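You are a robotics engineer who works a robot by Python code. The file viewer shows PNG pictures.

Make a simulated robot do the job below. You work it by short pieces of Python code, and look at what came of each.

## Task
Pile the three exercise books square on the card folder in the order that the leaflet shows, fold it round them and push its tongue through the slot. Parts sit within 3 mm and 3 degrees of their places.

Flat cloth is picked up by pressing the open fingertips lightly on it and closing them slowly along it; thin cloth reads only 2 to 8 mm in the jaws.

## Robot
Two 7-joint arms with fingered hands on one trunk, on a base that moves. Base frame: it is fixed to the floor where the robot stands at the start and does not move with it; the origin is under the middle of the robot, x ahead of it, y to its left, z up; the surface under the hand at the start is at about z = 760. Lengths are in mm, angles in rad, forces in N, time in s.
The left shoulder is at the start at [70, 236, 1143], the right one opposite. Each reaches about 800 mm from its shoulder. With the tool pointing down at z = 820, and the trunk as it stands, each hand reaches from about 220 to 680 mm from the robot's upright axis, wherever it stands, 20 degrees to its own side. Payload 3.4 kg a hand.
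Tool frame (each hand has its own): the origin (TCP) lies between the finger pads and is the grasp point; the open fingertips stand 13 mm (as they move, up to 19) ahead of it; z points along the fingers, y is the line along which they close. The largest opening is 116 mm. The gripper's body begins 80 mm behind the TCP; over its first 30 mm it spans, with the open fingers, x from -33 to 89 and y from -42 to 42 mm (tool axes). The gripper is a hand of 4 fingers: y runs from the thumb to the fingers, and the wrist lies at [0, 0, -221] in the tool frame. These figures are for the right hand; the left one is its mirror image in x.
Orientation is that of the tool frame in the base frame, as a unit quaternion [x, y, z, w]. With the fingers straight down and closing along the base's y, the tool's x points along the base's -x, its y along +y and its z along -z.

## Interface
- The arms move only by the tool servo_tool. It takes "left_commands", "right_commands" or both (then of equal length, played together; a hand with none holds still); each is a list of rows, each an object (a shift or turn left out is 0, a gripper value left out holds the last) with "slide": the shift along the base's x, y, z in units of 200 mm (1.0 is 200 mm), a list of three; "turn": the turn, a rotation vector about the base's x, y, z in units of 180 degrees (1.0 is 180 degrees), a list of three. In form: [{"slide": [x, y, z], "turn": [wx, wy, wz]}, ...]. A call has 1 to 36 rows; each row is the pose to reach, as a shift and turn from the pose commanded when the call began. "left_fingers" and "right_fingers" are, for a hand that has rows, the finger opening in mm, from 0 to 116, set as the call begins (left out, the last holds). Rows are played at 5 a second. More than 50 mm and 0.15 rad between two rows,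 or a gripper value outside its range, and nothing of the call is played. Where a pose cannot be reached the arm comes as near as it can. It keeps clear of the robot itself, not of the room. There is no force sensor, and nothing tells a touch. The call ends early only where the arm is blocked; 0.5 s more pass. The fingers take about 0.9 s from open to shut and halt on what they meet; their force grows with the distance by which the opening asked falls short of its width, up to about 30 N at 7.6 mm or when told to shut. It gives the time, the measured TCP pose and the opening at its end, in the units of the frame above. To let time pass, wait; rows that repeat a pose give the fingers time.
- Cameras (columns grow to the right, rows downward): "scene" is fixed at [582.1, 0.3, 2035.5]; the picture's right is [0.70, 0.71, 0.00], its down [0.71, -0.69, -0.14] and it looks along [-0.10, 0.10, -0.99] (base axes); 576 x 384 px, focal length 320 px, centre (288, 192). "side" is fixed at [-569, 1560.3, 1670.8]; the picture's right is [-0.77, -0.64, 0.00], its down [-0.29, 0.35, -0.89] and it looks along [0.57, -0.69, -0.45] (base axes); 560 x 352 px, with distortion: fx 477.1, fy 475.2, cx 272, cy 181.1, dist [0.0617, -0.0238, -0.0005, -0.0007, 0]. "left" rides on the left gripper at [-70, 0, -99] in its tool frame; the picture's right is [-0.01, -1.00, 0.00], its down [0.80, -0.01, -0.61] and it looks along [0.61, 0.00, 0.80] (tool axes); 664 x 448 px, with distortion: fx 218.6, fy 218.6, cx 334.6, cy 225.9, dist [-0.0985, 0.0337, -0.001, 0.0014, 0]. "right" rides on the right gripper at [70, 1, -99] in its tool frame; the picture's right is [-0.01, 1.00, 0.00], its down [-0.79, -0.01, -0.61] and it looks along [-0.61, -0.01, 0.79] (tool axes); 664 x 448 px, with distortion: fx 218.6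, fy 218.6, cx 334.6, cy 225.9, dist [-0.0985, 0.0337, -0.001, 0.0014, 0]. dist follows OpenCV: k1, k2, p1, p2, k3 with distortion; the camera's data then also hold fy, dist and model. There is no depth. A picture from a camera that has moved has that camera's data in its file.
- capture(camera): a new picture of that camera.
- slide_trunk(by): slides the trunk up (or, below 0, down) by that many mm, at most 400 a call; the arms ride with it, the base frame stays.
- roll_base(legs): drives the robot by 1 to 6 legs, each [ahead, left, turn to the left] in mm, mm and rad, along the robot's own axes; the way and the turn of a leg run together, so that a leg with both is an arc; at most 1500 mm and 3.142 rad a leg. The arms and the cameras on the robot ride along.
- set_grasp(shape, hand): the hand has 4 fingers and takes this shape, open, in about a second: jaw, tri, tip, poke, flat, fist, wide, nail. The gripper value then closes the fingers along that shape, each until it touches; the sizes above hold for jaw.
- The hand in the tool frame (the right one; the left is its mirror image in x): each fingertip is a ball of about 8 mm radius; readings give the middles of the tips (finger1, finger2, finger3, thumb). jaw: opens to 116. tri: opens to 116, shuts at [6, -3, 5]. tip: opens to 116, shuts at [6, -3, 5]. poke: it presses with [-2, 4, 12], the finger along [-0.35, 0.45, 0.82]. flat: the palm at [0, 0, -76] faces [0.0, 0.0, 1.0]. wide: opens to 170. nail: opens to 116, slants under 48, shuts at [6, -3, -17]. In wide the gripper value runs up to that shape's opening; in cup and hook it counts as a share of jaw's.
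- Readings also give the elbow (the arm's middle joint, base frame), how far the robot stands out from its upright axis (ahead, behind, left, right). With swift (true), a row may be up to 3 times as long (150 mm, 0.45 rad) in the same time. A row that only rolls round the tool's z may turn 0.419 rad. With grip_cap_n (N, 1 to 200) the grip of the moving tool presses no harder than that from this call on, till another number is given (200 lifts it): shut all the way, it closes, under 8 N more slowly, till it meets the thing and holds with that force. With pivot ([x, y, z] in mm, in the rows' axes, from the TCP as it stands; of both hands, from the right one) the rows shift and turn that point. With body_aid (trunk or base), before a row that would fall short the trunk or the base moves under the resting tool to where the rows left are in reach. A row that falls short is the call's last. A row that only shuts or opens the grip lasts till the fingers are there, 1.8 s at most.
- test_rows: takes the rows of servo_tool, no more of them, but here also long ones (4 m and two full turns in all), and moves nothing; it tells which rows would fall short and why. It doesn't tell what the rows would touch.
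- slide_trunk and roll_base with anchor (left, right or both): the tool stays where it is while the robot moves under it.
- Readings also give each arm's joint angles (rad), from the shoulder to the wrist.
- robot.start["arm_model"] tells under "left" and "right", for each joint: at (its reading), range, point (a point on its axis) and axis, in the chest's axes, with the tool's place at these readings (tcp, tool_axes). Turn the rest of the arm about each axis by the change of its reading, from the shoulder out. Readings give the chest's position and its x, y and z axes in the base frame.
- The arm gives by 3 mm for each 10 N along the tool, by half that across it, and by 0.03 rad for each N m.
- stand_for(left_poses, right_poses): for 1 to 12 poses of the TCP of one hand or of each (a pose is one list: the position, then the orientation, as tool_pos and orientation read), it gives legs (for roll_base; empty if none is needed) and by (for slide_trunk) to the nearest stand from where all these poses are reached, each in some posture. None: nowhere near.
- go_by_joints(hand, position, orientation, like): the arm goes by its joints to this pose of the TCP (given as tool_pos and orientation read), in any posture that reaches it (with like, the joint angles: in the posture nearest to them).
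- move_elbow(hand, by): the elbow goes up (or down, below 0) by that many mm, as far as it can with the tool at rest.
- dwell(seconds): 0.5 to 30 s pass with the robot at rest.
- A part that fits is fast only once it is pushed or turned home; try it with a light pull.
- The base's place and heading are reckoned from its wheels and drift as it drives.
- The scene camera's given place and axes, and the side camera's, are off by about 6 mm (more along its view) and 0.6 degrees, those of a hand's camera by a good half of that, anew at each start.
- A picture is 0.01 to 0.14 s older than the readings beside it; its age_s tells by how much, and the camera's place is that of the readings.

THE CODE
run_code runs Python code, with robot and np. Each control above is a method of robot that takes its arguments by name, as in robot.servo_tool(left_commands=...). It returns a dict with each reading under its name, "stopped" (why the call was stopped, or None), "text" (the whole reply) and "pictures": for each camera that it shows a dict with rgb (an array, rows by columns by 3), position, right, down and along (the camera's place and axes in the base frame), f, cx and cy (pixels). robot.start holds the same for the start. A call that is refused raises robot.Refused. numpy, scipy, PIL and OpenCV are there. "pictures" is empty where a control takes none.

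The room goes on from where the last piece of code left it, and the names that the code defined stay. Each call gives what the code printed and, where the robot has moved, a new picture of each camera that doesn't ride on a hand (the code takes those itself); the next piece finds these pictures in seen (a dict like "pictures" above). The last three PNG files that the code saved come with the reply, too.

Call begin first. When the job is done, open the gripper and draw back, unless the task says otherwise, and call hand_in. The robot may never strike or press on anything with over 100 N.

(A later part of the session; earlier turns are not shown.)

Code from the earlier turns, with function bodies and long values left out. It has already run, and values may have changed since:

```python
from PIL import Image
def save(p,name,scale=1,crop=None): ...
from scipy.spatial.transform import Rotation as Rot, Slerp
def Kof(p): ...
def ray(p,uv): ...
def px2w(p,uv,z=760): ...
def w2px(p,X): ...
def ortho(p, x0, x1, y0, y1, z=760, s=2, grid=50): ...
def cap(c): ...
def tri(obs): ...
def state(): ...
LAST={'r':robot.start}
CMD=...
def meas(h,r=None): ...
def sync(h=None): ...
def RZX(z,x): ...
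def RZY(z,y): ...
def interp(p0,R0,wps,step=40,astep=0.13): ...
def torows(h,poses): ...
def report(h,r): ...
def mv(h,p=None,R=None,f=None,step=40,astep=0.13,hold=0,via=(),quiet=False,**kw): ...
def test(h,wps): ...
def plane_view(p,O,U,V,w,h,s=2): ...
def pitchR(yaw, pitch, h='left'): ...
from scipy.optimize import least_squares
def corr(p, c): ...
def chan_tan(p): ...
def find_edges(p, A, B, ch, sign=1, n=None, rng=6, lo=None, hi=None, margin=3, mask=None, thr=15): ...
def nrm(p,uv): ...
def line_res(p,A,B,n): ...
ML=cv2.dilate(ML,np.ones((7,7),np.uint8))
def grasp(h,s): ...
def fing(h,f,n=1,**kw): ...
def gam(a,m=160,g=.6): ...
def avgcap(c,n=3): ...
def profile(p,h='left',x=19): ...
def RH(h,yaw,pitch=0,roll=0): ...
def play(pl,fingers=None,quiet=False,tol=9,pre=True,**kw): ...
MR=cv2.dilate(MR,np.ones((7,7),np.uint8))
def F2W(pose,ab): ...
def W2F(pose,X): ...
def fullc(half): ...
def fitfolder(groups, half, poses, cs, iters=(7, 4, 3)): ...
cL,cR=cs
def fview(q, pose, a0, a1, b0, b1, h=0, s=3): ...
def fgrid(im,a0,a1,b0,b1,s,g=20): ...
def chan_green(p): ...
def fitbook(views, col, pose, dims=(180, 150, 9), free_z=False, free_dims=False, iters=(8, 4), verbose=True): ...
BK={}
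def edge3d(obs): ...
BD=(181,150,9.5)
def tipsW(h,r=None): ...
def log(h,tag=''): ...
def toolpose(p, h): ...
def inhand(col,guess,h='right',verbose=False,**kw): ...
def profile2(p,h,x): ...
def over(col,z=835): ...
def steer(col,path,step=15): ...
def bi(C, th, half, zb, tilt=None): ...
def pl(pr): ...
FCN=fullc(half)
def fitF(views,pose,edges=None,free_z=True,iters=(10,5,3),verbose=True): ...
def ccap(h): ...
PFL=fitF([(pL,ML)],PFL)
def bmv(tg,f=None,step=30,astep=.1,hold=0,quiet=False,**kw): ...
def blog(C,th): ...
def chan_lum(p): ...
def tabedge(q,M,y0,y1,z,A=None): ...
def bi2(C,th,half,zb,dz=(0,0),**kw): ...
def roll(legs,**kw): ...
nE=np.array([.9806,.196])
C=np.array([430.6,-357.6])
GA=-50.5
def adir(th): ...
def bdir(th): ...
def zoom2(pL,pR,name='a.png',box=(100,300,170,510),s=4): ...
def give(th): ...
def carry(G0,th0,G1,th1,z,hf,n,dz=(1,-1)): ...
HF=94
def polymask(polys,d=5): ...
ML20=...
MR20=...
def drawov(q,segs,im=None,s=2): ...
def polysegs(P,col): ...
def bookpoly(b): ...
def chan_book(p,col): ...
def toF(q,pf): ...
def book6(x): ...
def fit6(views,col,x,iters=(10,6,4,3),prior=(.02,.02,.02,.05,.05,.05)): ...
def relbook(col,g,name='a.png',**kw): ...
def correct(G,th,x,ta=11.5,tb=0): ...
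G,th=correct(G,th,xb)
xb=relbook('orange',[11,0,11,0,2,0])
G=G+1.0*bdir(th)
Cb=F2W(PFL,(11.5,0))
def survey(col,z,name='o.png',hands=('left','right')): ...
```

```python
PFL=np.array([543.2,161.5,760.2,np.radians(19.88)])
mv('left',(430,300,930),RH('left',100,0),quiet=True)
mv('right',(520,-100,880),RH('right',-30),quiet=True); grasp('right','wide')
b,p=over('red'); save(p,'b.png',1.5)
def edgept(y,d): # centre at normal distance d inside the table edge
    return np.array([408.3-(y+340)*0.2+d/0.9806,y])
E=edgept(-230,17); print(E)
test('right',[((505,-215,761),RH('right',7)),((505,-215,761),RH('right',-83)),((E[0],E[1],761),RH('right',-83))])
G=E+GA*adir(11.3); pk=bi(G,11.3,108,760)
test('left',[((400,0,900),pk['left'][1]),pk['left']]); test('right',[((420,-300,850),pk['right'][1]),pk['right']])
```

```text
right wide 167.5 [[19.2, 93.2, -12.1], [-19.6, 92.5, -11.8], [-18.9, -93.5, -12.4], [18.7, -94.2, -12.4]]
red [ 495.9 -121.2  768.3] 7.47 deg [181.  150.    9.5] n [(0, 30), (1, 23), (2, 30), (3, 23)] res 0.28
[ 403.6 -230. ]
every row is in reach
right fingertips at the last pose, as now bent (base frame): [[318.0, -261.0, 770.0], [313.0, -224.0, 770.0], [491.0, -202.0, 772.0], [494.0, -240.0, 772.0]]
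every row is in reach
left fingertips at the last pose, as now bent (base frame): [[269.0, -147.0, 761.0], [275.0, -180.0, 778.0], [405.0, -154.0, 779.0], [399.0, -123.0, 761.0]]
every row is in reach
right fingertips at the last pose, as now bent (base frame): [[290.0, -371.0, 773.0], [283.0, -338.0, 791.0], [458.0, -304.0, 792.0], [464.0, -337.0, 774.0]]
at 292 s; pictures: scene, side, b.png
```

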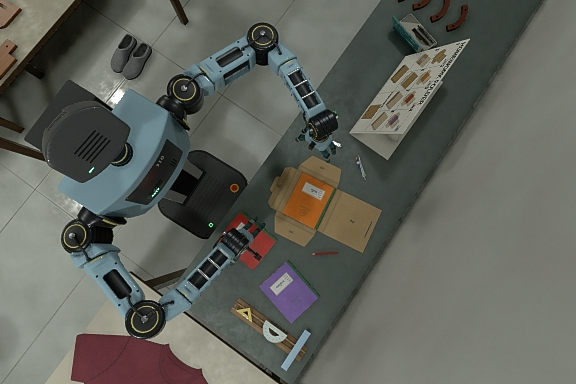

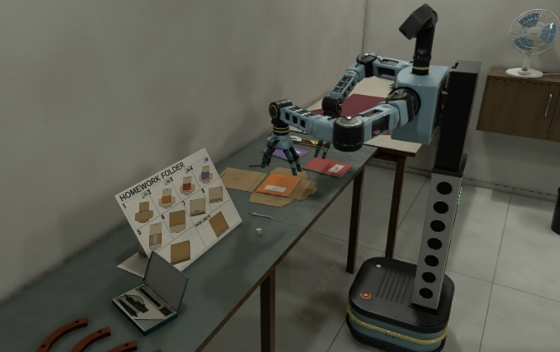

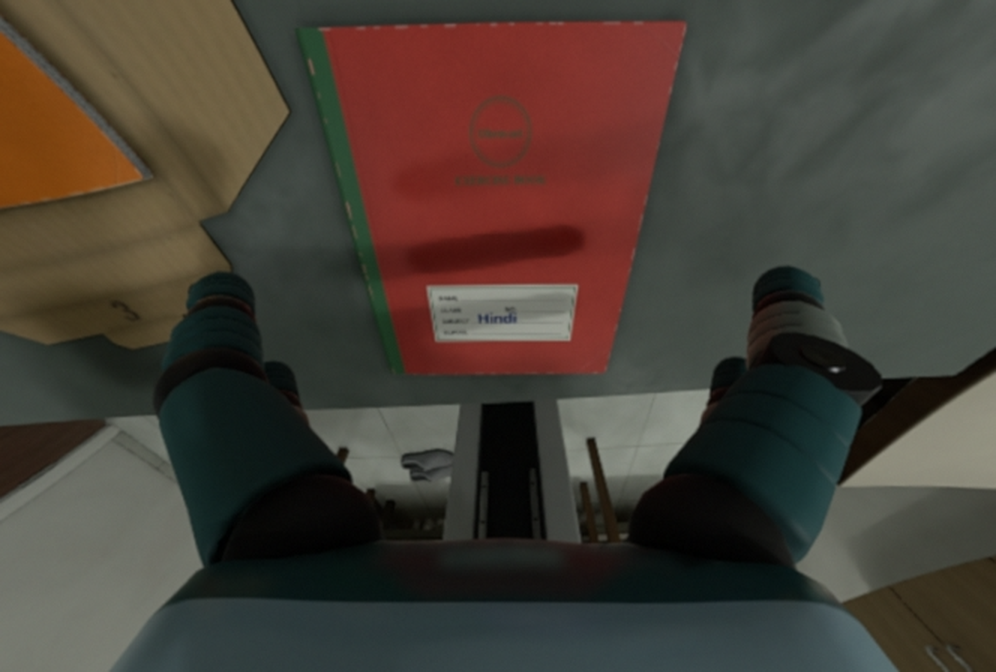

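```python
E=edgept(-230,19)
p=steer('red',[(505,-215,7),(505,-215,-82),(505,-215,-78.7),(E[0],E[1],-78.7)]); save(p,'a.png',2)
def edge_a(q,b):
    # table edge in the book's a coordinate, from a picture taken above the book
    th=np.degrees(b[3])+90; out=[]
    for y0,y1 in((b[1]-190,b[1]-100),(b[1]+100,b[1]+200)):
        A=np.r_[edgept(y0,0),762];B=np.r_[edgept(y1,0),762]
        for sg in(1,-1):
            e=find_edges(q,A,B,chan_lum(q),sg,rng=8,thr=12)
            if len(e)>3: out.append((len(e),round(float(np.median((px2w(q,e,762)[:,:2]-b[:2])@adir(th))),1)))
    return out
print(edge_a(p,BK['red']),(BK['red'][:2]-[408.3,-340])@nE)
```

```text
cmd z 761.0 err [ 0.9 -2.9  1.3] w 160.0 tipz [770.9 771.2 772.2 772.7] tips y [ 87.9  89.  -89.9 -89.4] tz [ -8.8  -9.1  -9.7 -10.2]
right f 146 -> 147.0 [[19.7, 80.6, -5.2], [-19.1, 81.0, -5.0], [-19.3, -82.2, -5.3], [19.3, -81.0, -5.1]]
 cmd z 761.0 err [-0.2 -2.   1.5] w 147.0 tipz [767.3 767.2 768.2 767.9] tips y [ 80.6  81.  -82.2 -81. ] tz [-5.2 -5.  -5.3 -5.1]
 cmd z 761.0 err [ 0.1 -1.3  1.8] w 147.7 tipz [766.6 766.5 766.7 768.1] tips y [ 79.9  80.4 -81.  -81. ] tz [-3.9 -3.9 -3.8 -5.1]
 cmd z 761.0 err [-1.5 -1.3  3.1] w 146.6 tipz [769.  770.  768.5 769.5] tips y [ 80.9  81.7 -80.7 -81. ] tz [-4.9 -6.2 -4.4 -5.1]
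 cmd z 761.0 err [-1.5 -0.9  2.7] w 146.5 tipz [768.5 768.4 768.6 769.2] tips y [ 80.9  82.1 -81.4 -81. ] tz [-4.9 -5.1 -4.8 -5.1]
 cmd z 761.0 err [ 1.2 -2.8  1.2] w 148.0 tipz [767.  765.9 767.8 768.1] tips y [ 80.3  80.6 -82.3 -82.3] tz [-5.5 -4.6 -4.9 -5. ]
right f 162 -> 160.2 [[19.2, 89.3, -10.7], [-19.2, 90.4, -10.5], [-19.5, -90.2, -10.8], [18.9, -87.0, -8.5]]
red [ 408.1 -233.6  769.2] -77.62 deg [181.  150.    9.5] n [(0, 30), (1, 23), (2, 30), (3, 23)] res 0.28
[(16, -18.1)] 20.62342669103944
at 307 s; pictures: scene, side, a.png
```

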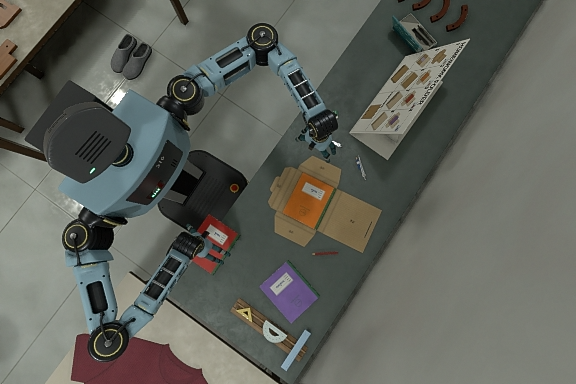

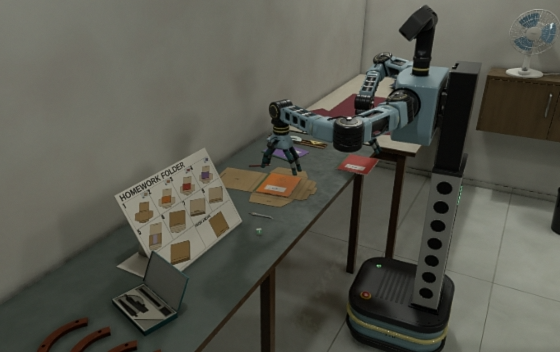

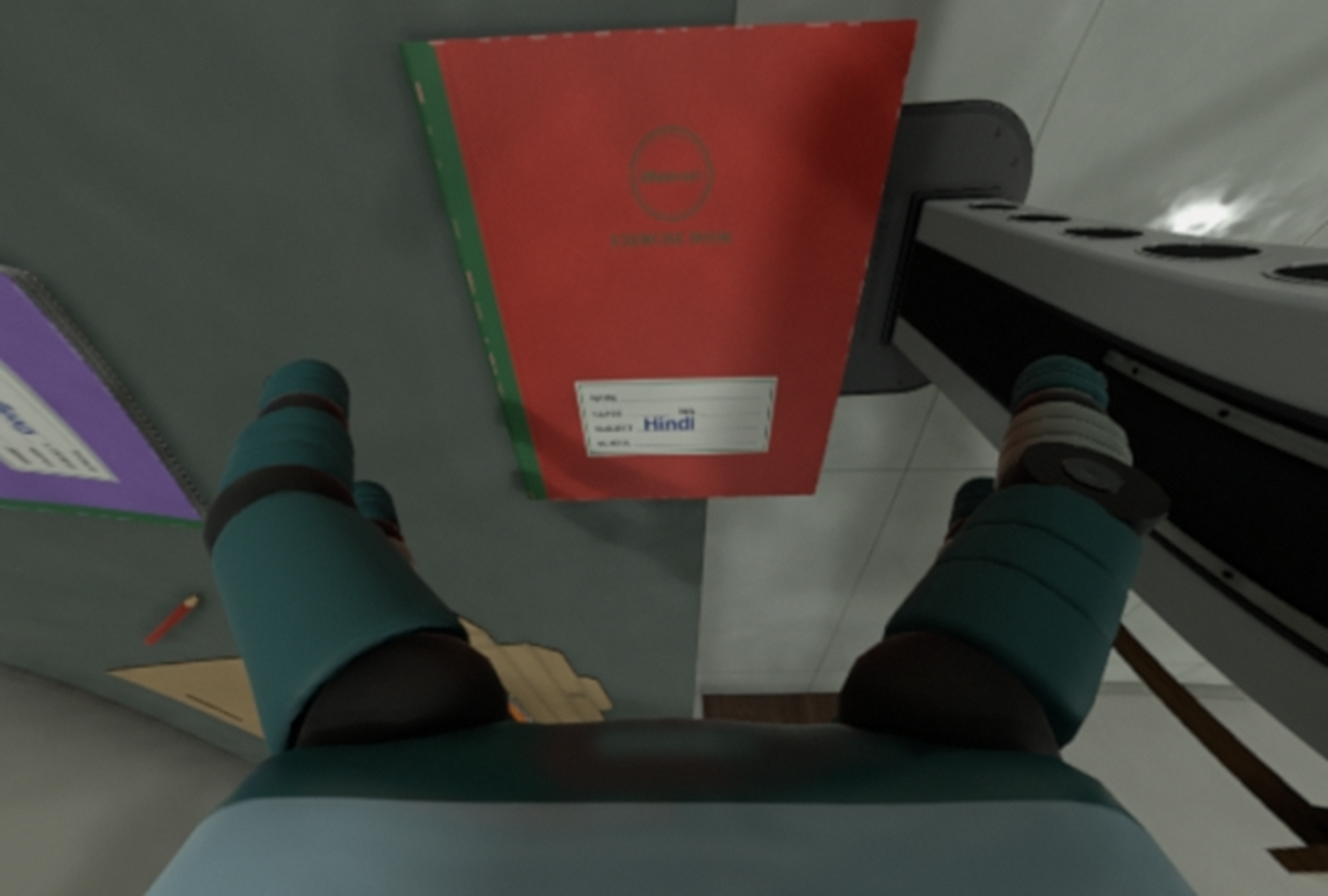

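```python
def pick_prep(col):
    global C,th,G,OFF
    b=BK[col]; C=b[:2].copy(); th=np.degrees(b[3])+90
    t=bi(C-20*adir(th),th,120,850)
    mv('right',t['right'][0]+[0,0,10],t['right'][1],f=116,quiet=True); grasp('right','jaw')
    mv('left',t['left'][0],t['left'][1],via=[((400,100,920),RH('left',100,-15))],f=116,quiet=True)
    bmv(t,hold=2,quiet=True); sync()
    pL=ccap('left'); pR=ccap('right')
    bl=fitbook([(pL,ML)],col,b,BD,iters=(14,8,4),free_z=True); br=fitbook([(pR,MR)],col,b,BD,iters=(14,8,4),free_z=True)
    b=(bl+br)/2; BK[col]=b; C=b[:2].copy(); th=np.degrees(b[3])+90
    G=C+GA*adir(th)
    bmv(bi(G,th,109,800),f=21,hold=6,quiet=True); blog(C,th)
    bmv(bi(G,th,108,780),hold=2,quiet=True,step=12); blog(C,th)
    OFF={h:CMD[h][0]-meas(h)[0] for h in CMD}
    bmv(bi(G,th,108,774),hold=2,quiet=True,step=12); blog(C,th)
    OFF={h:(OFF[h]+CMD[h][0]-meas(h)[0])/2 for h in CMD}; print(OFF)
def bi3(G,th,hf,z,dz=(0,0)):
    o=bi2(G,th,hf,z,dz); return {h:(o[h][0]+OFF[h],o[h][1]) for h in o}
pick_prep('red')
bmv(bi3(G,th,108,761),hold=1,quiet=True,step=4); blog(C,th)
zoom2(avgcap('left'),avgcap('right'),box=(120,290,110,560),s=3)
```

```text
PRETEST: right hand would fall short: row 2, 3, 4 (row 2: joint 4 at its end (1 is at the shoulder); short by 26.0 mm and 0.105 rad; another posture of the arm reaches the last pose; with body_aid the robot looks for a place from which the rows are in reach)
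right fingertips at the last pose, as now bent (base frame): [[328.0, -383.0, 874.0], [321.0, -350.0, 892.0], [496.0, -312.0, 892.0], [500.0, -344.0, 872.0]]
Traceback (most recent call last):
  File "code57", line 20, in <module>
    pick_prep('red')
    ~~~~~~~~~^^^^^^^
  File "code57", line 6, in pick_prep
    mv('right',t['right'][0]+[0,0,10],t['right'][1],f=116,quiet=True); grasp('right','jaw')
    ~~^^^^^^^^^^^^^^^^^^^^^^^^^^^^^^^^^^^^^^^^^^^^^^^^^^^^^^^^^^^^^^^
  File "code4", line 52, in mv
    return play({h:ps},{h:f},quiet,**kw)
  File "code18", line 13, in play
    print('PRETEST:',t); raise RuntimeError('out of reach')
                         ^^^^^^^^^^^^^^^^^^^^^^^^^^^^^^^^^^
RuntimeError: out of reach
at 307 s; pictures: scene, side
```

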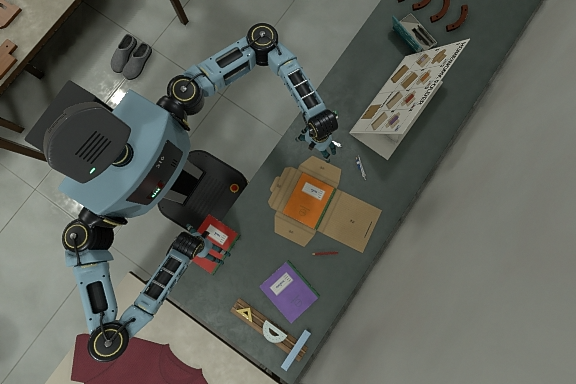

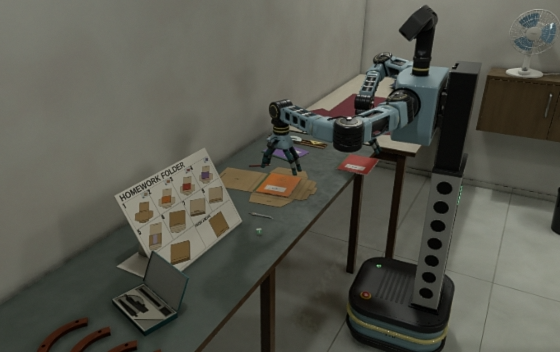

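```python
r=robot.slide_trunk(by=60); LAST['r']=r; sync(); print(r['chest position'])
def pick_prep(col):
    global C,th,G,OFF
    b=BK[col]; C=b[:2].copy(); th=np.degrees(b[3])+90
    t=bi(C-10*adir(th),th,120,830)
    mv('right',t['right'][0],t['right'][1],f=116,quiet=True,via=[(t['right'][0]+[30,40,0],RH('right',-79,-10))]); grasp('right','jaw')
    mv('left',t['left'][0],t['left'][1],via=[((420,100,900),RH('left',100,-15))],f=116,quiet=True)
    bmv(t,hold=2,quiet=True); sync()
    pL=ccap('left'); pR=ccap('right')
    bl=fitbook([(pL,ML)],col,b,BD,iters=(14,8,4),free_z=True); br=fitbook([(pR,MR)],col,b,BD,iters=(14,8,4),free_z=True)
    b=(bl+br)/2; BK[col]=b; C=b[:2].copy(); th=np.degrees(b[3])+90
    G=C+GA*adir(th)
    bmv(bi(G,th,109,800),f=21,hold=6,quiet=True); blog(C,th)
    bmv(bi(G,th,108,780),hold=2,quiet=True,step=12); blog(C,th)
    OFF={h:CMD[h][0]-meas(h)[0] for h in CMD}
    bmv(bi(G,th,108,774),hold=2,quiet=True,step=12); blog(C,th)
    OFF={h:(OFF[h]+CMD[h][0]-meas(h)[0])/2 for h in CMD}; print(OFF)
pick_prep('red')
bmv(bi3(G,th,108,761),hold=1,quiet=True,step=4); blog(C,th)
zoom2(avgcap('left'),avgcap('right'),box=(120,290,110,560),s=3)
```

```text
[93.7, -174.1, 1219.1]
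right jaw 115.1 [[19.0, 65.5, 5.2], [-18.7, 66.2, 5.1], [-19.4, -66.1, 4.8], [18.9, -65.9, 3.9]]
red [ 408.9 -233.6  763.3] -77.72 deg [181.  150.    9.5] n [(0, 30), (1, 23), (2, 30), (3, 23)] res 0.25
red [ 408.5 -235.2  768.1] -77.53 deg [181.  150.    9.5] n [(0, 30), (1, 23), (2, 30), (3, 23)] res 0.11
    left err(a,b,z) [-1.8 -0.   0.5] outer tips [-68.5 109.2 801.6] [-35.7 108.8 801.9] x [-18.6, -18.3]
    right err(a,b,z) [0.3 0.6 1.2] outer tips [ -68.7 -108.1  800.7] [ -32.5 -108.7  801.5] x [19.0, 19.1]
    left err(a,b,z) [-3.5  0.4  1.4] outer tips [-73.  107.9 781.7] [-34.8 106.8 782. ] x [-18.3, -17.4]
    right err(a,b,z) [-1.   1.5  1.5] outer tips [ -70.  -106.2  781. ] [ -33.8 -106.8  781.8] x [19.0, 19.1]
    left err(a,b,z) [-2.5  0.1  0.5] outer tips [-72.  107.5 774.8] [-33.8 106.5 775.1] x [-18.3, -17.4]
    right err(a,b,z) [-1.   1.3  0.4] outer tips [ -69.9 -106.5  773.9] [ -33.7 -107.   774.7] x [19.0, 19.1]
{'left': array([ 3. ,  0.4, -0.9]), 'right': array([ 1.3, -1.1, -0.9])}
    left err(a,b,z) [-1.   0.9  0.1] outer tips [-67.5 108.1 760.5] [-29.3 107.  760.8] x [-18.3, -17.4]
    right err(a,b,z) [-1.3  2.4  1.7] outer tips [ -69.3 -106.7  761.3] [ -33.2 -107.7  762.7] x [19.0, 19.2]
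at 322 s; pictures: scene, side, a.png
```

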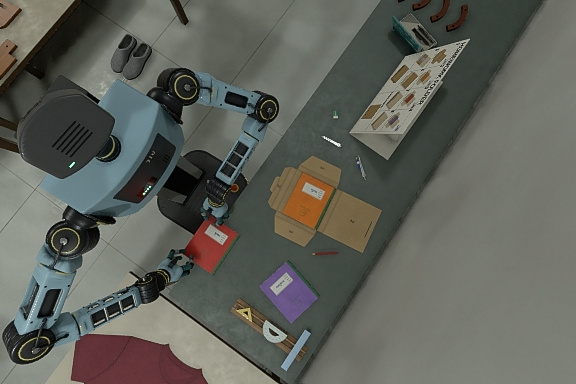

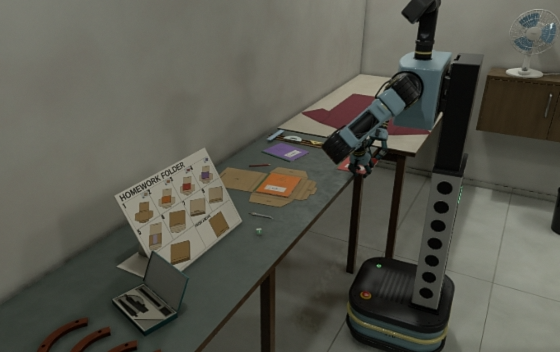

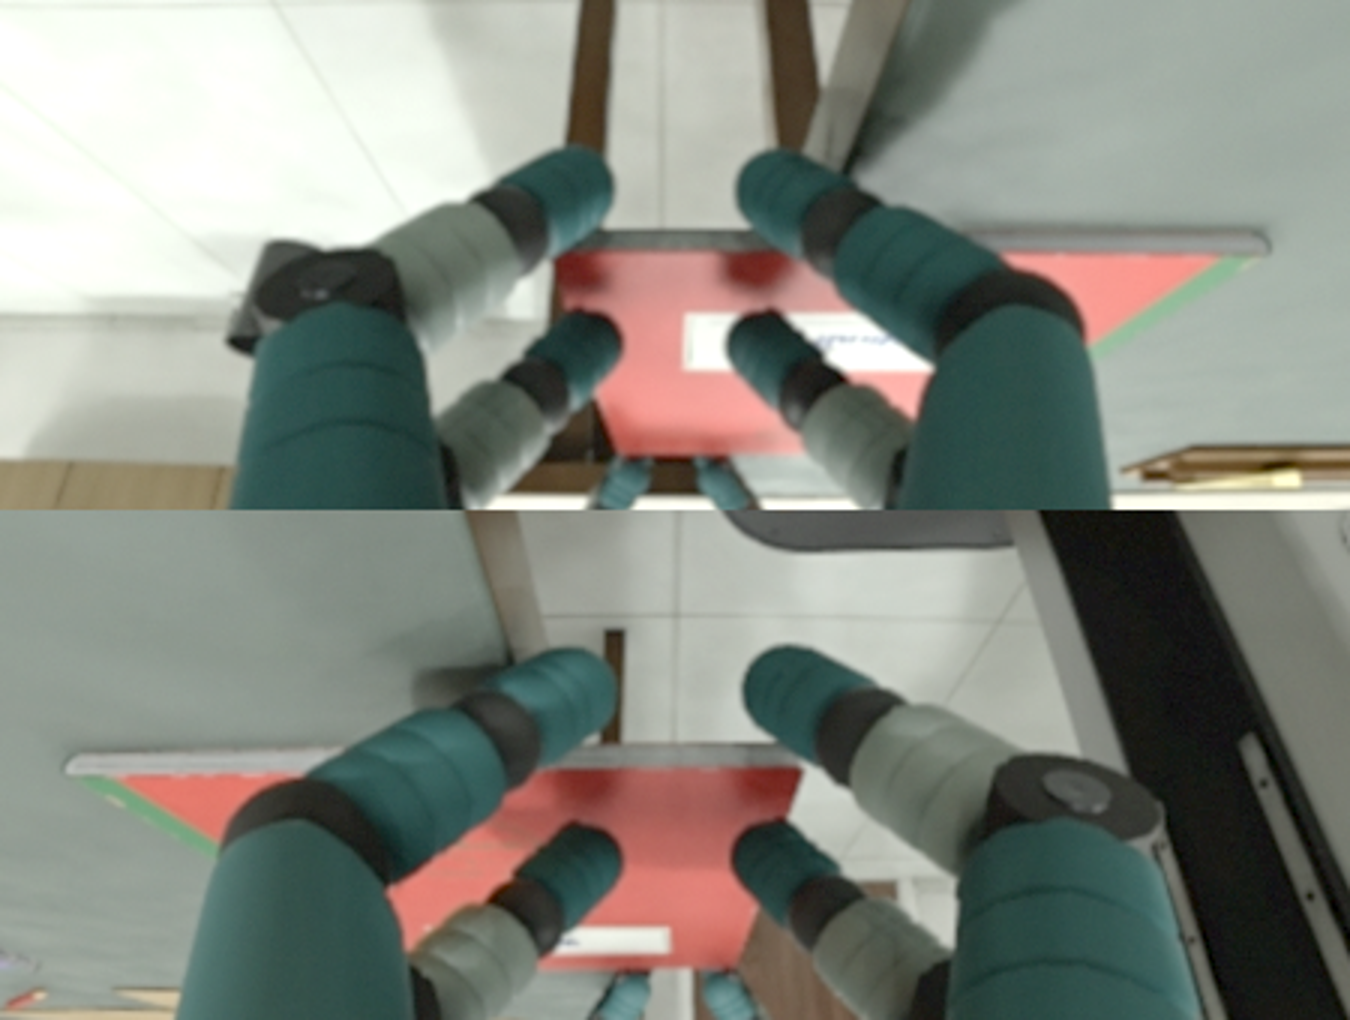

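```python
TG=F2W(PFL,(11.5+GA,0))[:2]; pc=bi(TG,19.9,94,778)
for h in('left','right'): test(h,[(CMD[h][0]+[70,20,45],CMD[h][1]),(pc[h][0]+[0,0,25],pc[h][1]),pc[h]])
for hf in (101,98,94.5):
    bmv(bi3(G,th,hf,761,(0.5,-.5)),hold=1,quiet=True,step=3,tol=14); print(hf); blog(C,th)
bmv(bi3(G,th,HF,780),hold=1,quiet=True,step=4,tol=14); blog(C,th)
zoom2(avgcap('left'),avgcap('right'),box=(120,290,110,560),s=3)
```

```text
every row is in reach
left fingertips at the last pose, as now bent (base frame): [[455.0, 230.0, 779.0], [467.0, 199.0, 797.0], [502.0, 211.0, 797.0], [491.0, 242.0, 779.0]]
every row is in reach
right fingertips at the last pose, as now bent (base frame): [[520.0, 54.0, 778.0], [509.0, 86.0, 796.0], [544.0, 98.0, 797.0], [555.0, 66.0, 779.0]]
101
    left err(a,b,z) [-1.2  2.1  0.3] outer tips [-67.8 102.3 761.2] [-29.6 101.2 761.5] x [-18.3, -17.4]
    right err(a,b,z) [-2.5  1.5  0.5] outer tips [ -70.5 -100.6  759.6] [ -33.8 -100.2  760. ] x [19.0, 18.5]
98
    left err(a,b,z) [-1.8  1.8  1.1] outer tips [-68.3  99.1 762. ] [-30.1  98.  762.3] x [-18.3, -17.4]
    right err(a,b,z) [-1.   0.2  0.7] outer tips [-69.  -98.9 759.8] [-30.9 -98.4 761.9] x [19.0, 17.6]
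94.5
    left err(a,b,z) [-1.2  4.7  0.7] outer tips [-66.9  99.  761.6] [-30.4  99.  762.3] x [-18.8, -18.6]
    right err(a,b,z) [-2.6 -1.1  0.5] outer tips [-70.2 -96.9 759.7] [-33.9 -97.3 760.4] x [19.1, 19.1]
    left err(a,b,z) [-0.9  5.5 -1.4] outer tips [-66.5 100.5 778.4] [-29.1  98.6 779.4] x [-19.7, -17.5]
    right err(a,b,z) [-1.1 -2.7 -0.8] outer tips [-68.6 -98.6 777.6] [-32.4 -98.6 778.5] x [19.7, 19.3]
at 327 s; pictures: scene, side, a.png
```

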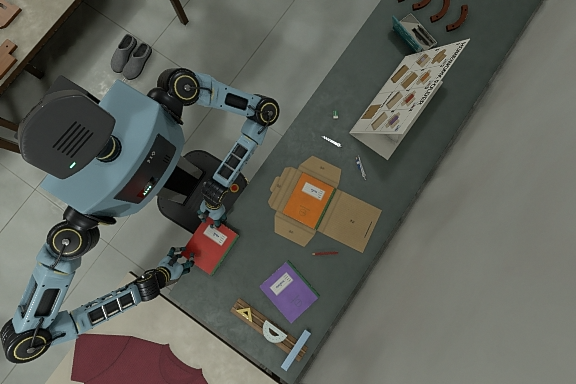

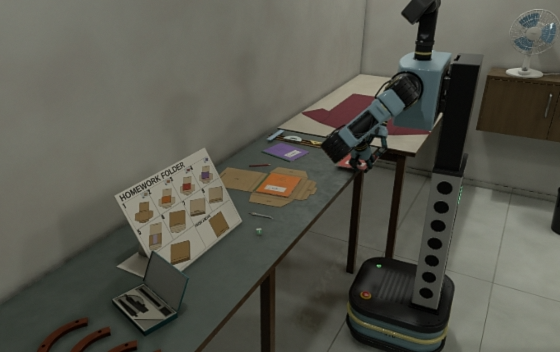

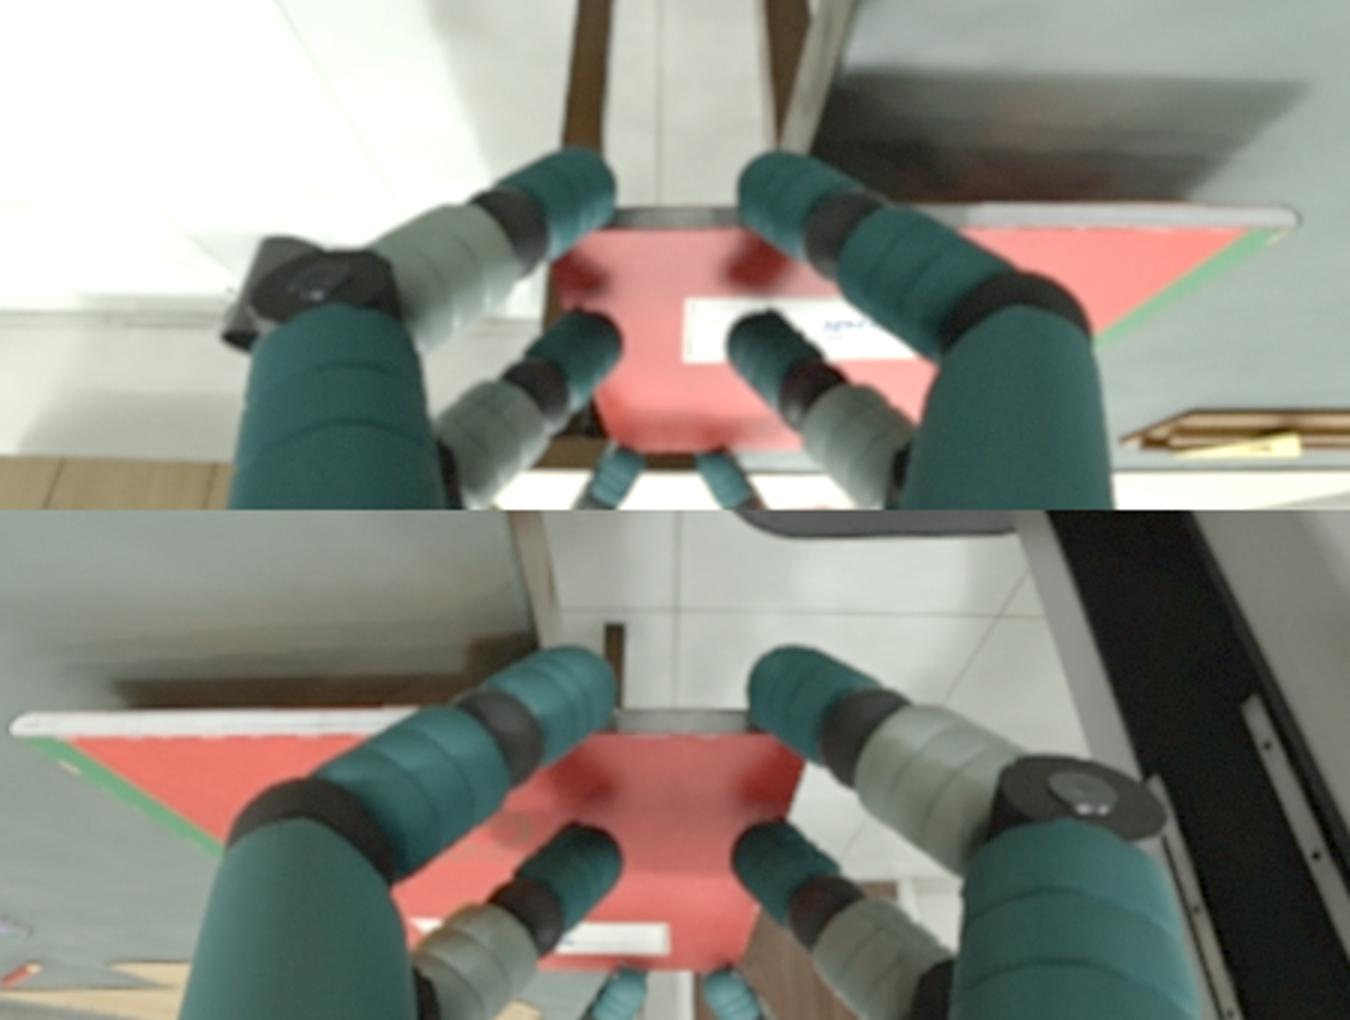

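```python
def carry(G0,th0,G1,th1,z,hf,n):
    for i in range(1,n+1):
        g=G0+(G1-G0)*i/n; t=th0+(th1-th0)*i/n
        bmv(bi3(g,t,hf,z),quiet=True,step=14,astep=.03,tol=14)
        gv,e=give(t); print(g,'give %.1f'%gv,e['left'],e['right'])
        if gv<2.5: raise RuntimeError('squeeze low')
bmv(bi3(G,th,HF,803),quiet=True,step=6,tol=14)
G1=G+np.array([70,25.])
carry(G,th,G1,th,803,HF,1)
carry(G1,th,TG,19.9,803,HF,4)
G=TG.copy(); th=19.9
bmv(bi3(G,th,HF,782),quiet=True,step=6,hold=1,tol=14); blog(F2W(PFL,(11.5,0)),19.9)
def chan_book(p,col):
    a=np.asarray(p['rgb']).astype(float); r,g,b=a[...,0],a[...,1],a[...,2]
    return {'orange':r-g,'red':r-2*g+b,'purple':b-g}[col]
xb=relbook('red',[11.5,0,23,0,2,0])
```

```text
[ 429.4 -220.2] give 7.4 [-2.8  5.2 -0.5] [-0.1 -2.1 -0.5]
[ 448.6 -128.1] give 5.6 [-2.6  4.3  0.4] [-0.9 -1.3  0.4]
[467.9 -36. ] give 6.6 [-2.6  6.2 -1.4] [-0.5 -0.4 -0.6]
[487.2  56.1] give 7.0 [-1.7  6.3 -0. ] [ 0.9 -0.6 -1.2]
[506.5 148.2] give 7.4 [-1.6  6.1  1.3] [ 2.7 -1.4 -1.4]
    left err(a,b,z) [-0.8  6.6  0.4] outer tips [-65.7 100.  782.7] [-29.2  99.6 783.1] x [-18.5, -17.8]
    right err(a,b,z) [ 1.6 -0.6 -0. ] outer tips [-66.8 -97.1 781.4] [-28.9 -97.  781.4] x [19.8, 19.6]
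folder [545.1 160.  759.8] 19.92 deg n 42 res 0.13
folder [542.7 161.6 763.5] 19.82 deg n 39 res 0.12
red a,b,z,yaw,pitch,roll [12.66, 0.2, 21.21, 0.32, 3.67, 0.8] [(0, 14), (1, 28), (2, 14), (3, 26), (0, 12), (1, 27), (2, 24), (3, 29)] res 0.20
at 340 s; pictures: scene, side, a.png
```

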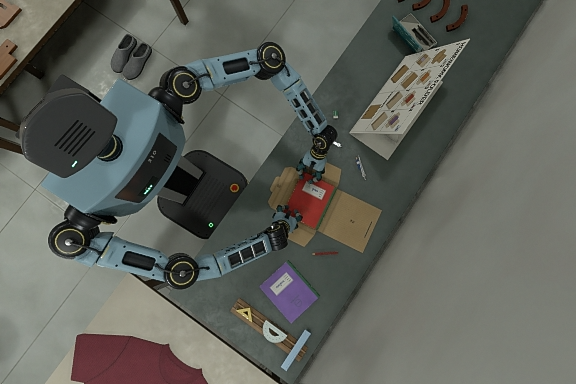

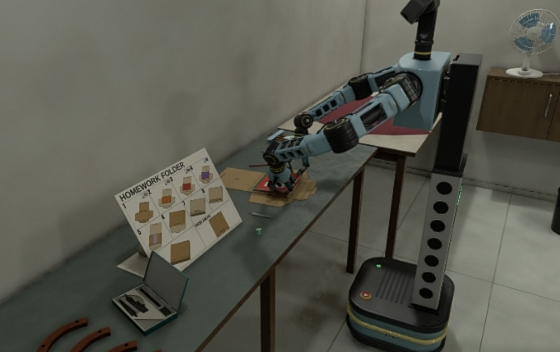

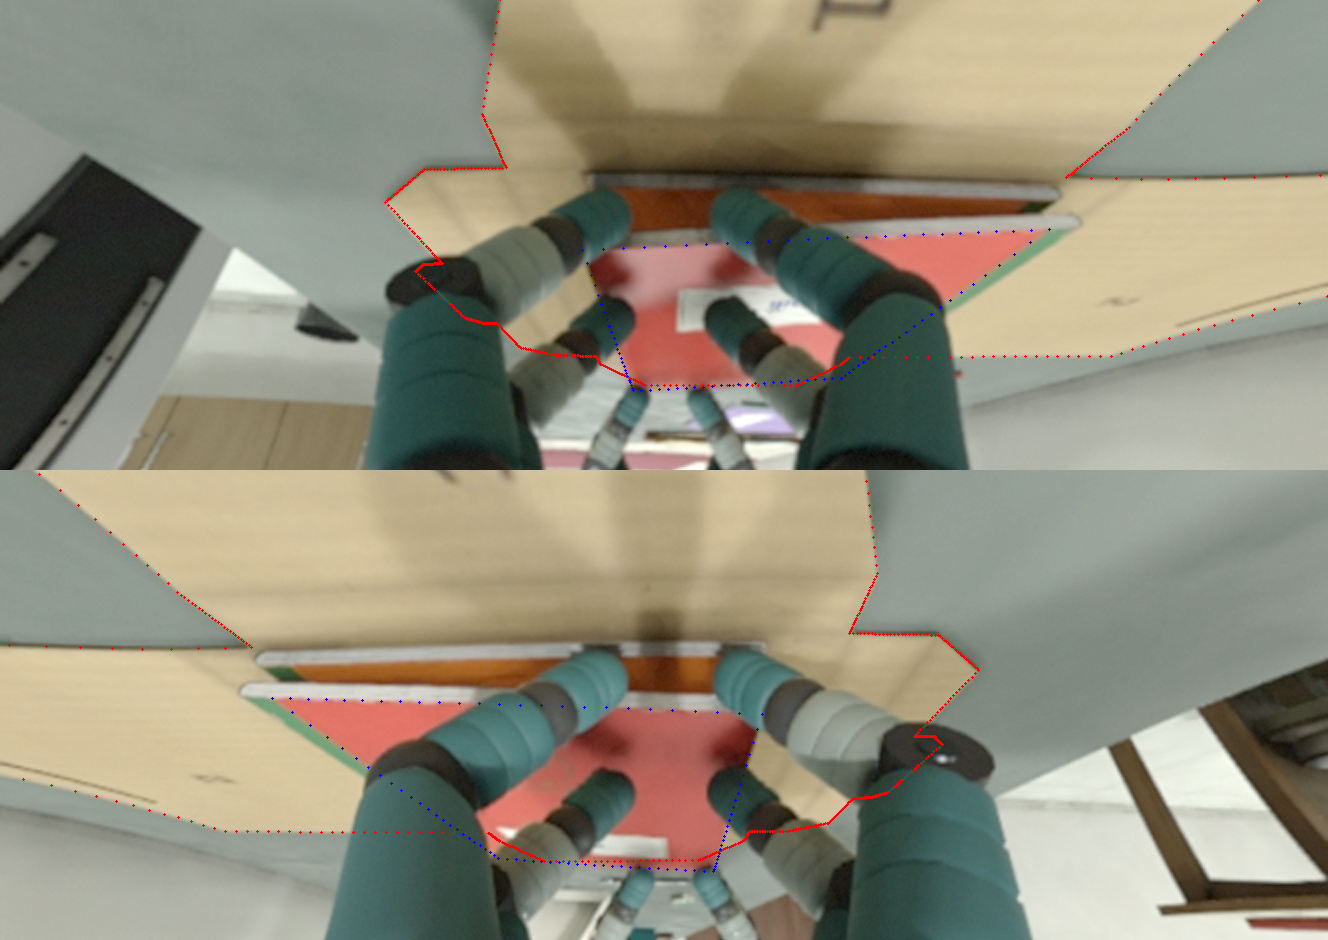

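```python
x2=xb.copy(); x2[3]+=.2; x2[1]=0.2
G,th=correct(G,th,x2,ta=11.7)
bmv(bi3(G,th,HF,779,(-.5,.5)),quiet=True,step=3,hold=1,tol=14)
xb=relbook('red',[11.5,0,18,0,3.5,0])
bmv(bi3(G,th,HF,773.5,(-.5,.5)),quiet=True,step=2,hold=1,tol=14); blog(F2W(PFL,(11.5,0)),19.9)
xb=relbook('red',[11.5,0,14,0,2.5,0])
```

```text
folder [546.2 159.4 761.9] 19.94 deg n 43 res 0.12
folder [543.8 162.  764. ] 19.78 deg n 37 res 0.13
red a,b,z,yaw,pitch,roll [11.38, 0.28, 17.74, -0.24, 3.77, 0.47] [(0, 13), (1, 28), (2, 13), (3, 27), (0, 12), (1, 26), (2, 21), (3, 28)] res 0.19
    left err(a,b,z) [-1.   5.8  0.7] outer tips [-66.2  99.  772.6] [-31.3  99.5 772.9] x [-18.6, -19.1]
    right err(a,b,z) [ 0.6 -0.7  0.6] outer tips [-70.2 -95.6 773.4] [-33.1 -94.8 774.2] x [19.1, 17.5]
folder [544.4 160.3 761.4] 19.84 deg n 42 res 0.13
folder [542.8 160.9 763.7] 19.93 deg n 37 res 0.12
red a,b,z,yaw,pitch,roll [11.11, 0.76, 14.81, -0.27, 2.83, 0.01] [(0, 14), (1, 28), (2, 16), (3, 27), (0, 11), (1, 26), (2, 20), (3, 27)] res 0.19
at 342 s; pictures: scene, side, a.png
```

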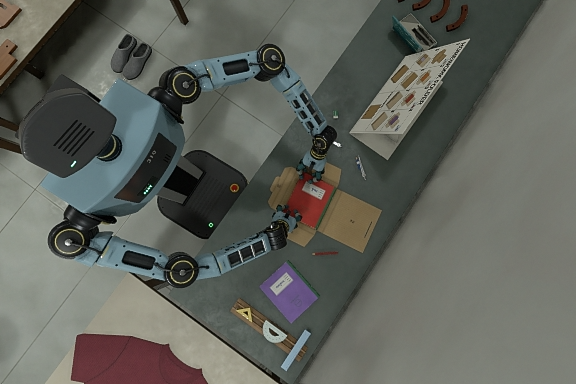

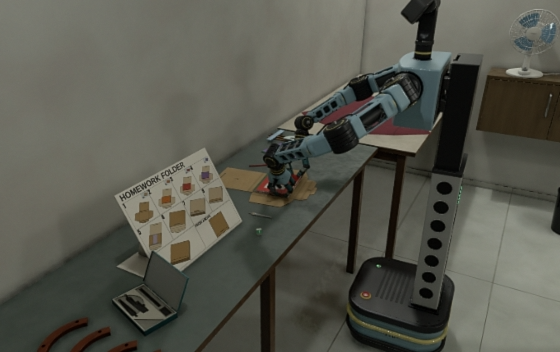

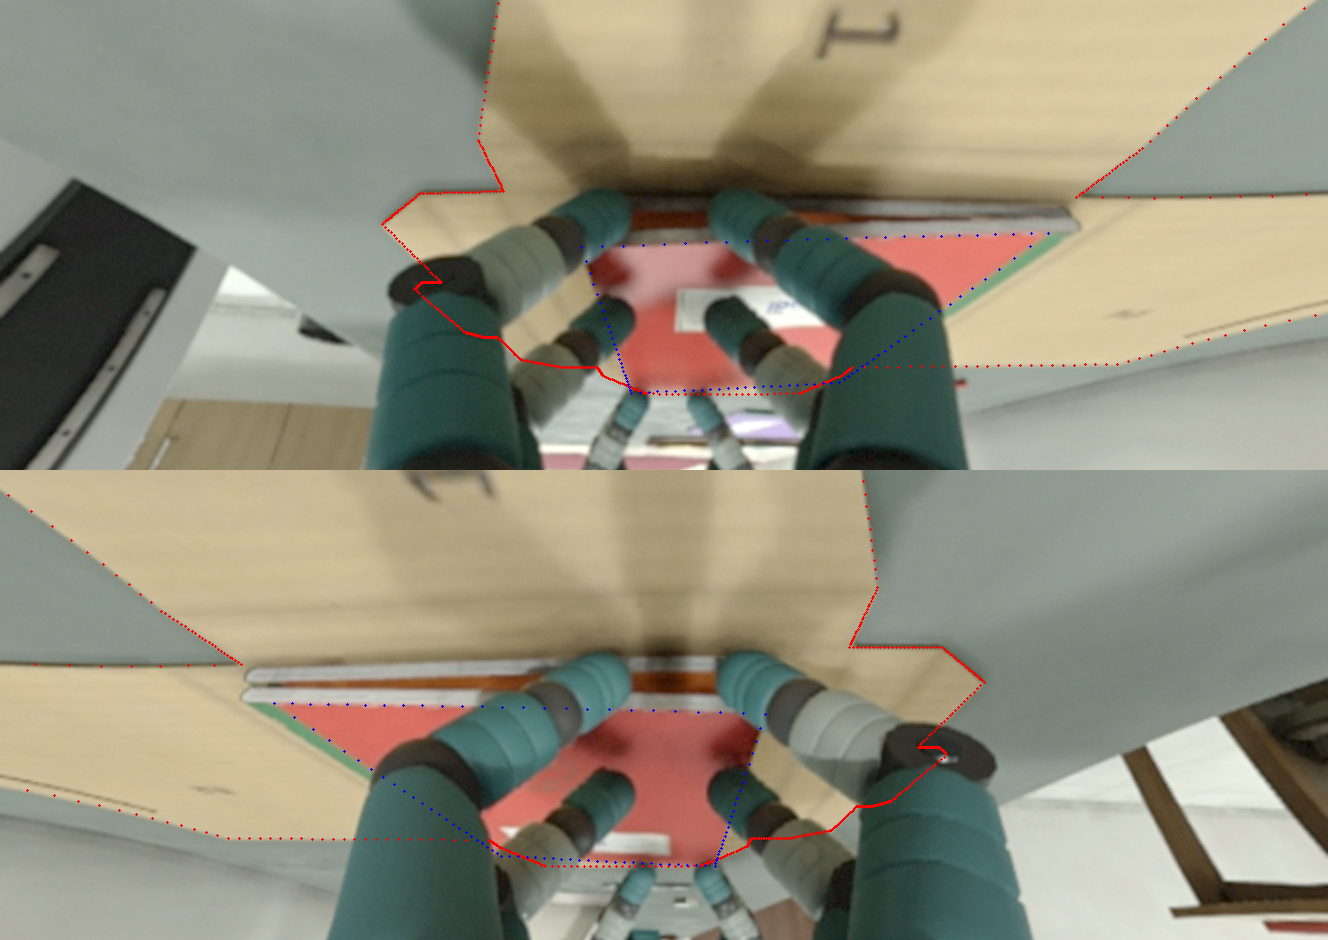

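```python
def release(z):
    bmv(bi3(G,th,100.5,z,(-.5,.5)),quiet=True,step=.8,hold=1,tol=14)
    bmv(bi3(G,th,110,z+2),quiet=True,step=3,hold=0,tol=14)
    bmv(bi3(G,th,115,830),quiet=True,step=20,tol=14)
    bmv(bi(F2W(PFL,(0,0)),19.9,130,880,tilt=12),f=116,hold=3); sync()
release(773)
survey('red',10.5)
```

```text
left t=349.5 pos [502.2 266.3 890.5] err [-2.7 -0.9  1.7] aerr(deg) [-0.1 -0.4  0.3] w 115.8 J [1.22, 1.08, -1.42, 1.5, -1.54, 1.28, 0.47] stop: None
right t=349.5 pos [581.8  56.8 889.5] err [0.3 1.  0.7] aerr(deg) [-0.1  0.1 -0.2] w 114.9 J [1.42, -0.14, -1.74, 0.78, -1.42, 1.2, 0.8] stop: None
folder [543.9 161.3 759.1] 19.93 deg n 175 res 0.19
red a,b,z,yaw,pitch,roll [10.86, 0.84, 10.5, -0.29, 0.0, -0.0] [(0, 50), (1, 50), (2, 50), (3, 50)] res 0.24
folder [542.8 162.  763.6] 19.86 deg n 168 res 0.10
red a,b,z,yaw,pitch,roll [11.12, 0.4, 10.5, -0.25, -0.0, 0.0] [(0, 50), (1, 50), (2, 50), (3, 50)] res 0.25
at 350 s; pictures: scene, side, o.png
```

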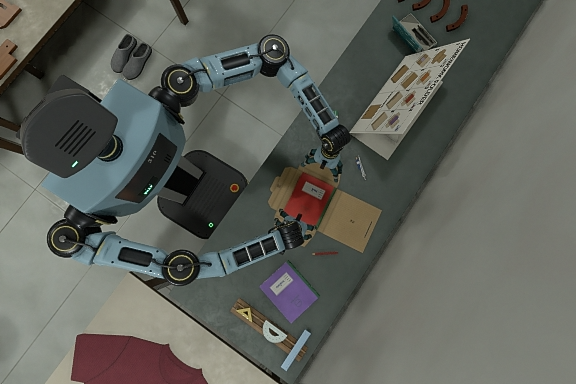

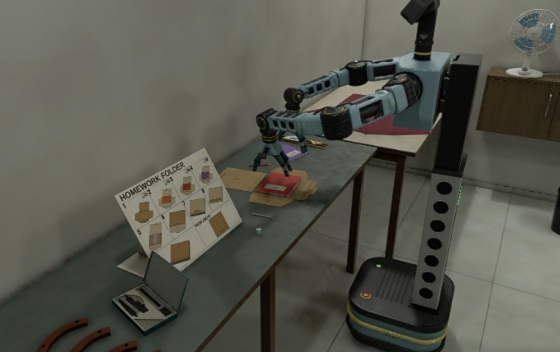

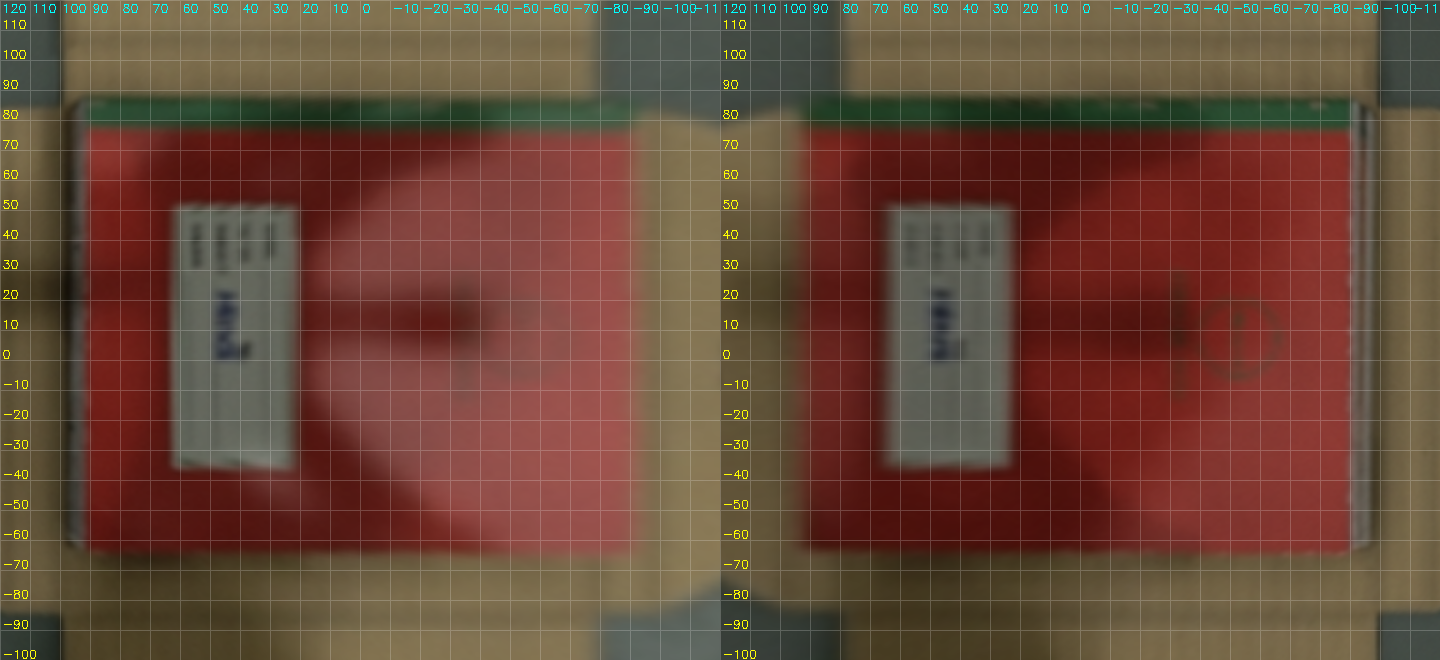

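```python
mv('left',(430,300,930),RH('left',100,0),quiet=True)
mv('right',(620,-130,880),RH('right',-10),quiet=True); grasp('right','wide')
BK['purple'][2]=768; b=BK['purple']
test('right',[((b[0],b[1],835),RH('right',-2)),((b[0],b[1],761),RH('right',-2))])
```

```text
right wide 169.0 [[19.7, 92.5, -12.2], [-18.7, 91.3, -12.1], [-19.6, -93.7, -12.6], [18.1, -94.2, -12.2]]
right hand would fall short: row 1, 2 (row 1: the arm is stretched; short by 29.0 mm and 0.035 rad; no clear posture reaches the last pose from here; it does with the base 100.0 mm ahead and 0.0 to the left and the trunk moved by -150.0; with body_aid the robot looks for a place from which the rows are in reach)
right fingertips at the last pose, as now bent (base frame): [[765.0, -230.0, 772.0], [727.0, -228.0, 772.0], [734.0, -42.0, 773.0], [771.0, -43.0, 773.0]]
at 354 s; pictures: scene, side
```

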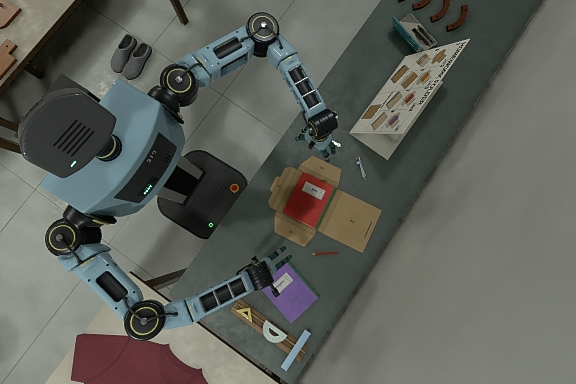

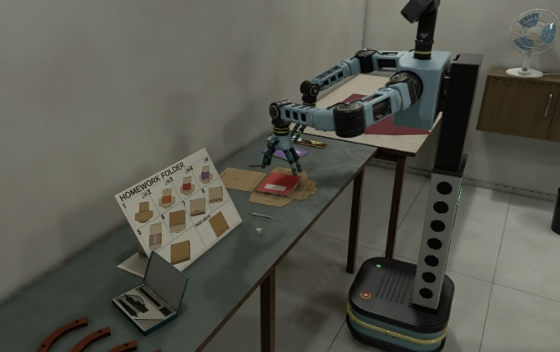

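```python
mv('left',(380,230,990),RH('left',80,0),quiet=True)
mv('right',(600,-170,900),quiet=True)
r=robot.slide_trunk(by=-60); LAST['r']=r; sync()
roll([[110,0,0]]); sync()
b,p=over('purple'); save(p,'b.png',1.5)
test('right',[((b[0],b[1],761),RH('right',-2)),((640,-150,761),RH('right',-2)),((530,-215,761),RH('right',-2)),((530,-215,761),RH('right',-82))])
```

```text
base [195.8, -148.4, 0.253] None
purple [ 751.6 -137.7  768.1] -1.92 deg [181.  150.    9.5] n [(0, 30), (1, 23), (2, 30), (3, 23)] res 0.29
every row is in reach
right fingertips at the last pose, as now bent (base frame): [[444.0, -245.0, 770.0], [439.0, -207.0, 770.0], [617.0, -182.0, 771.0], [622.0, -219.0, 771.0]]
at 361 s; pictures: scene, side, b.png
```

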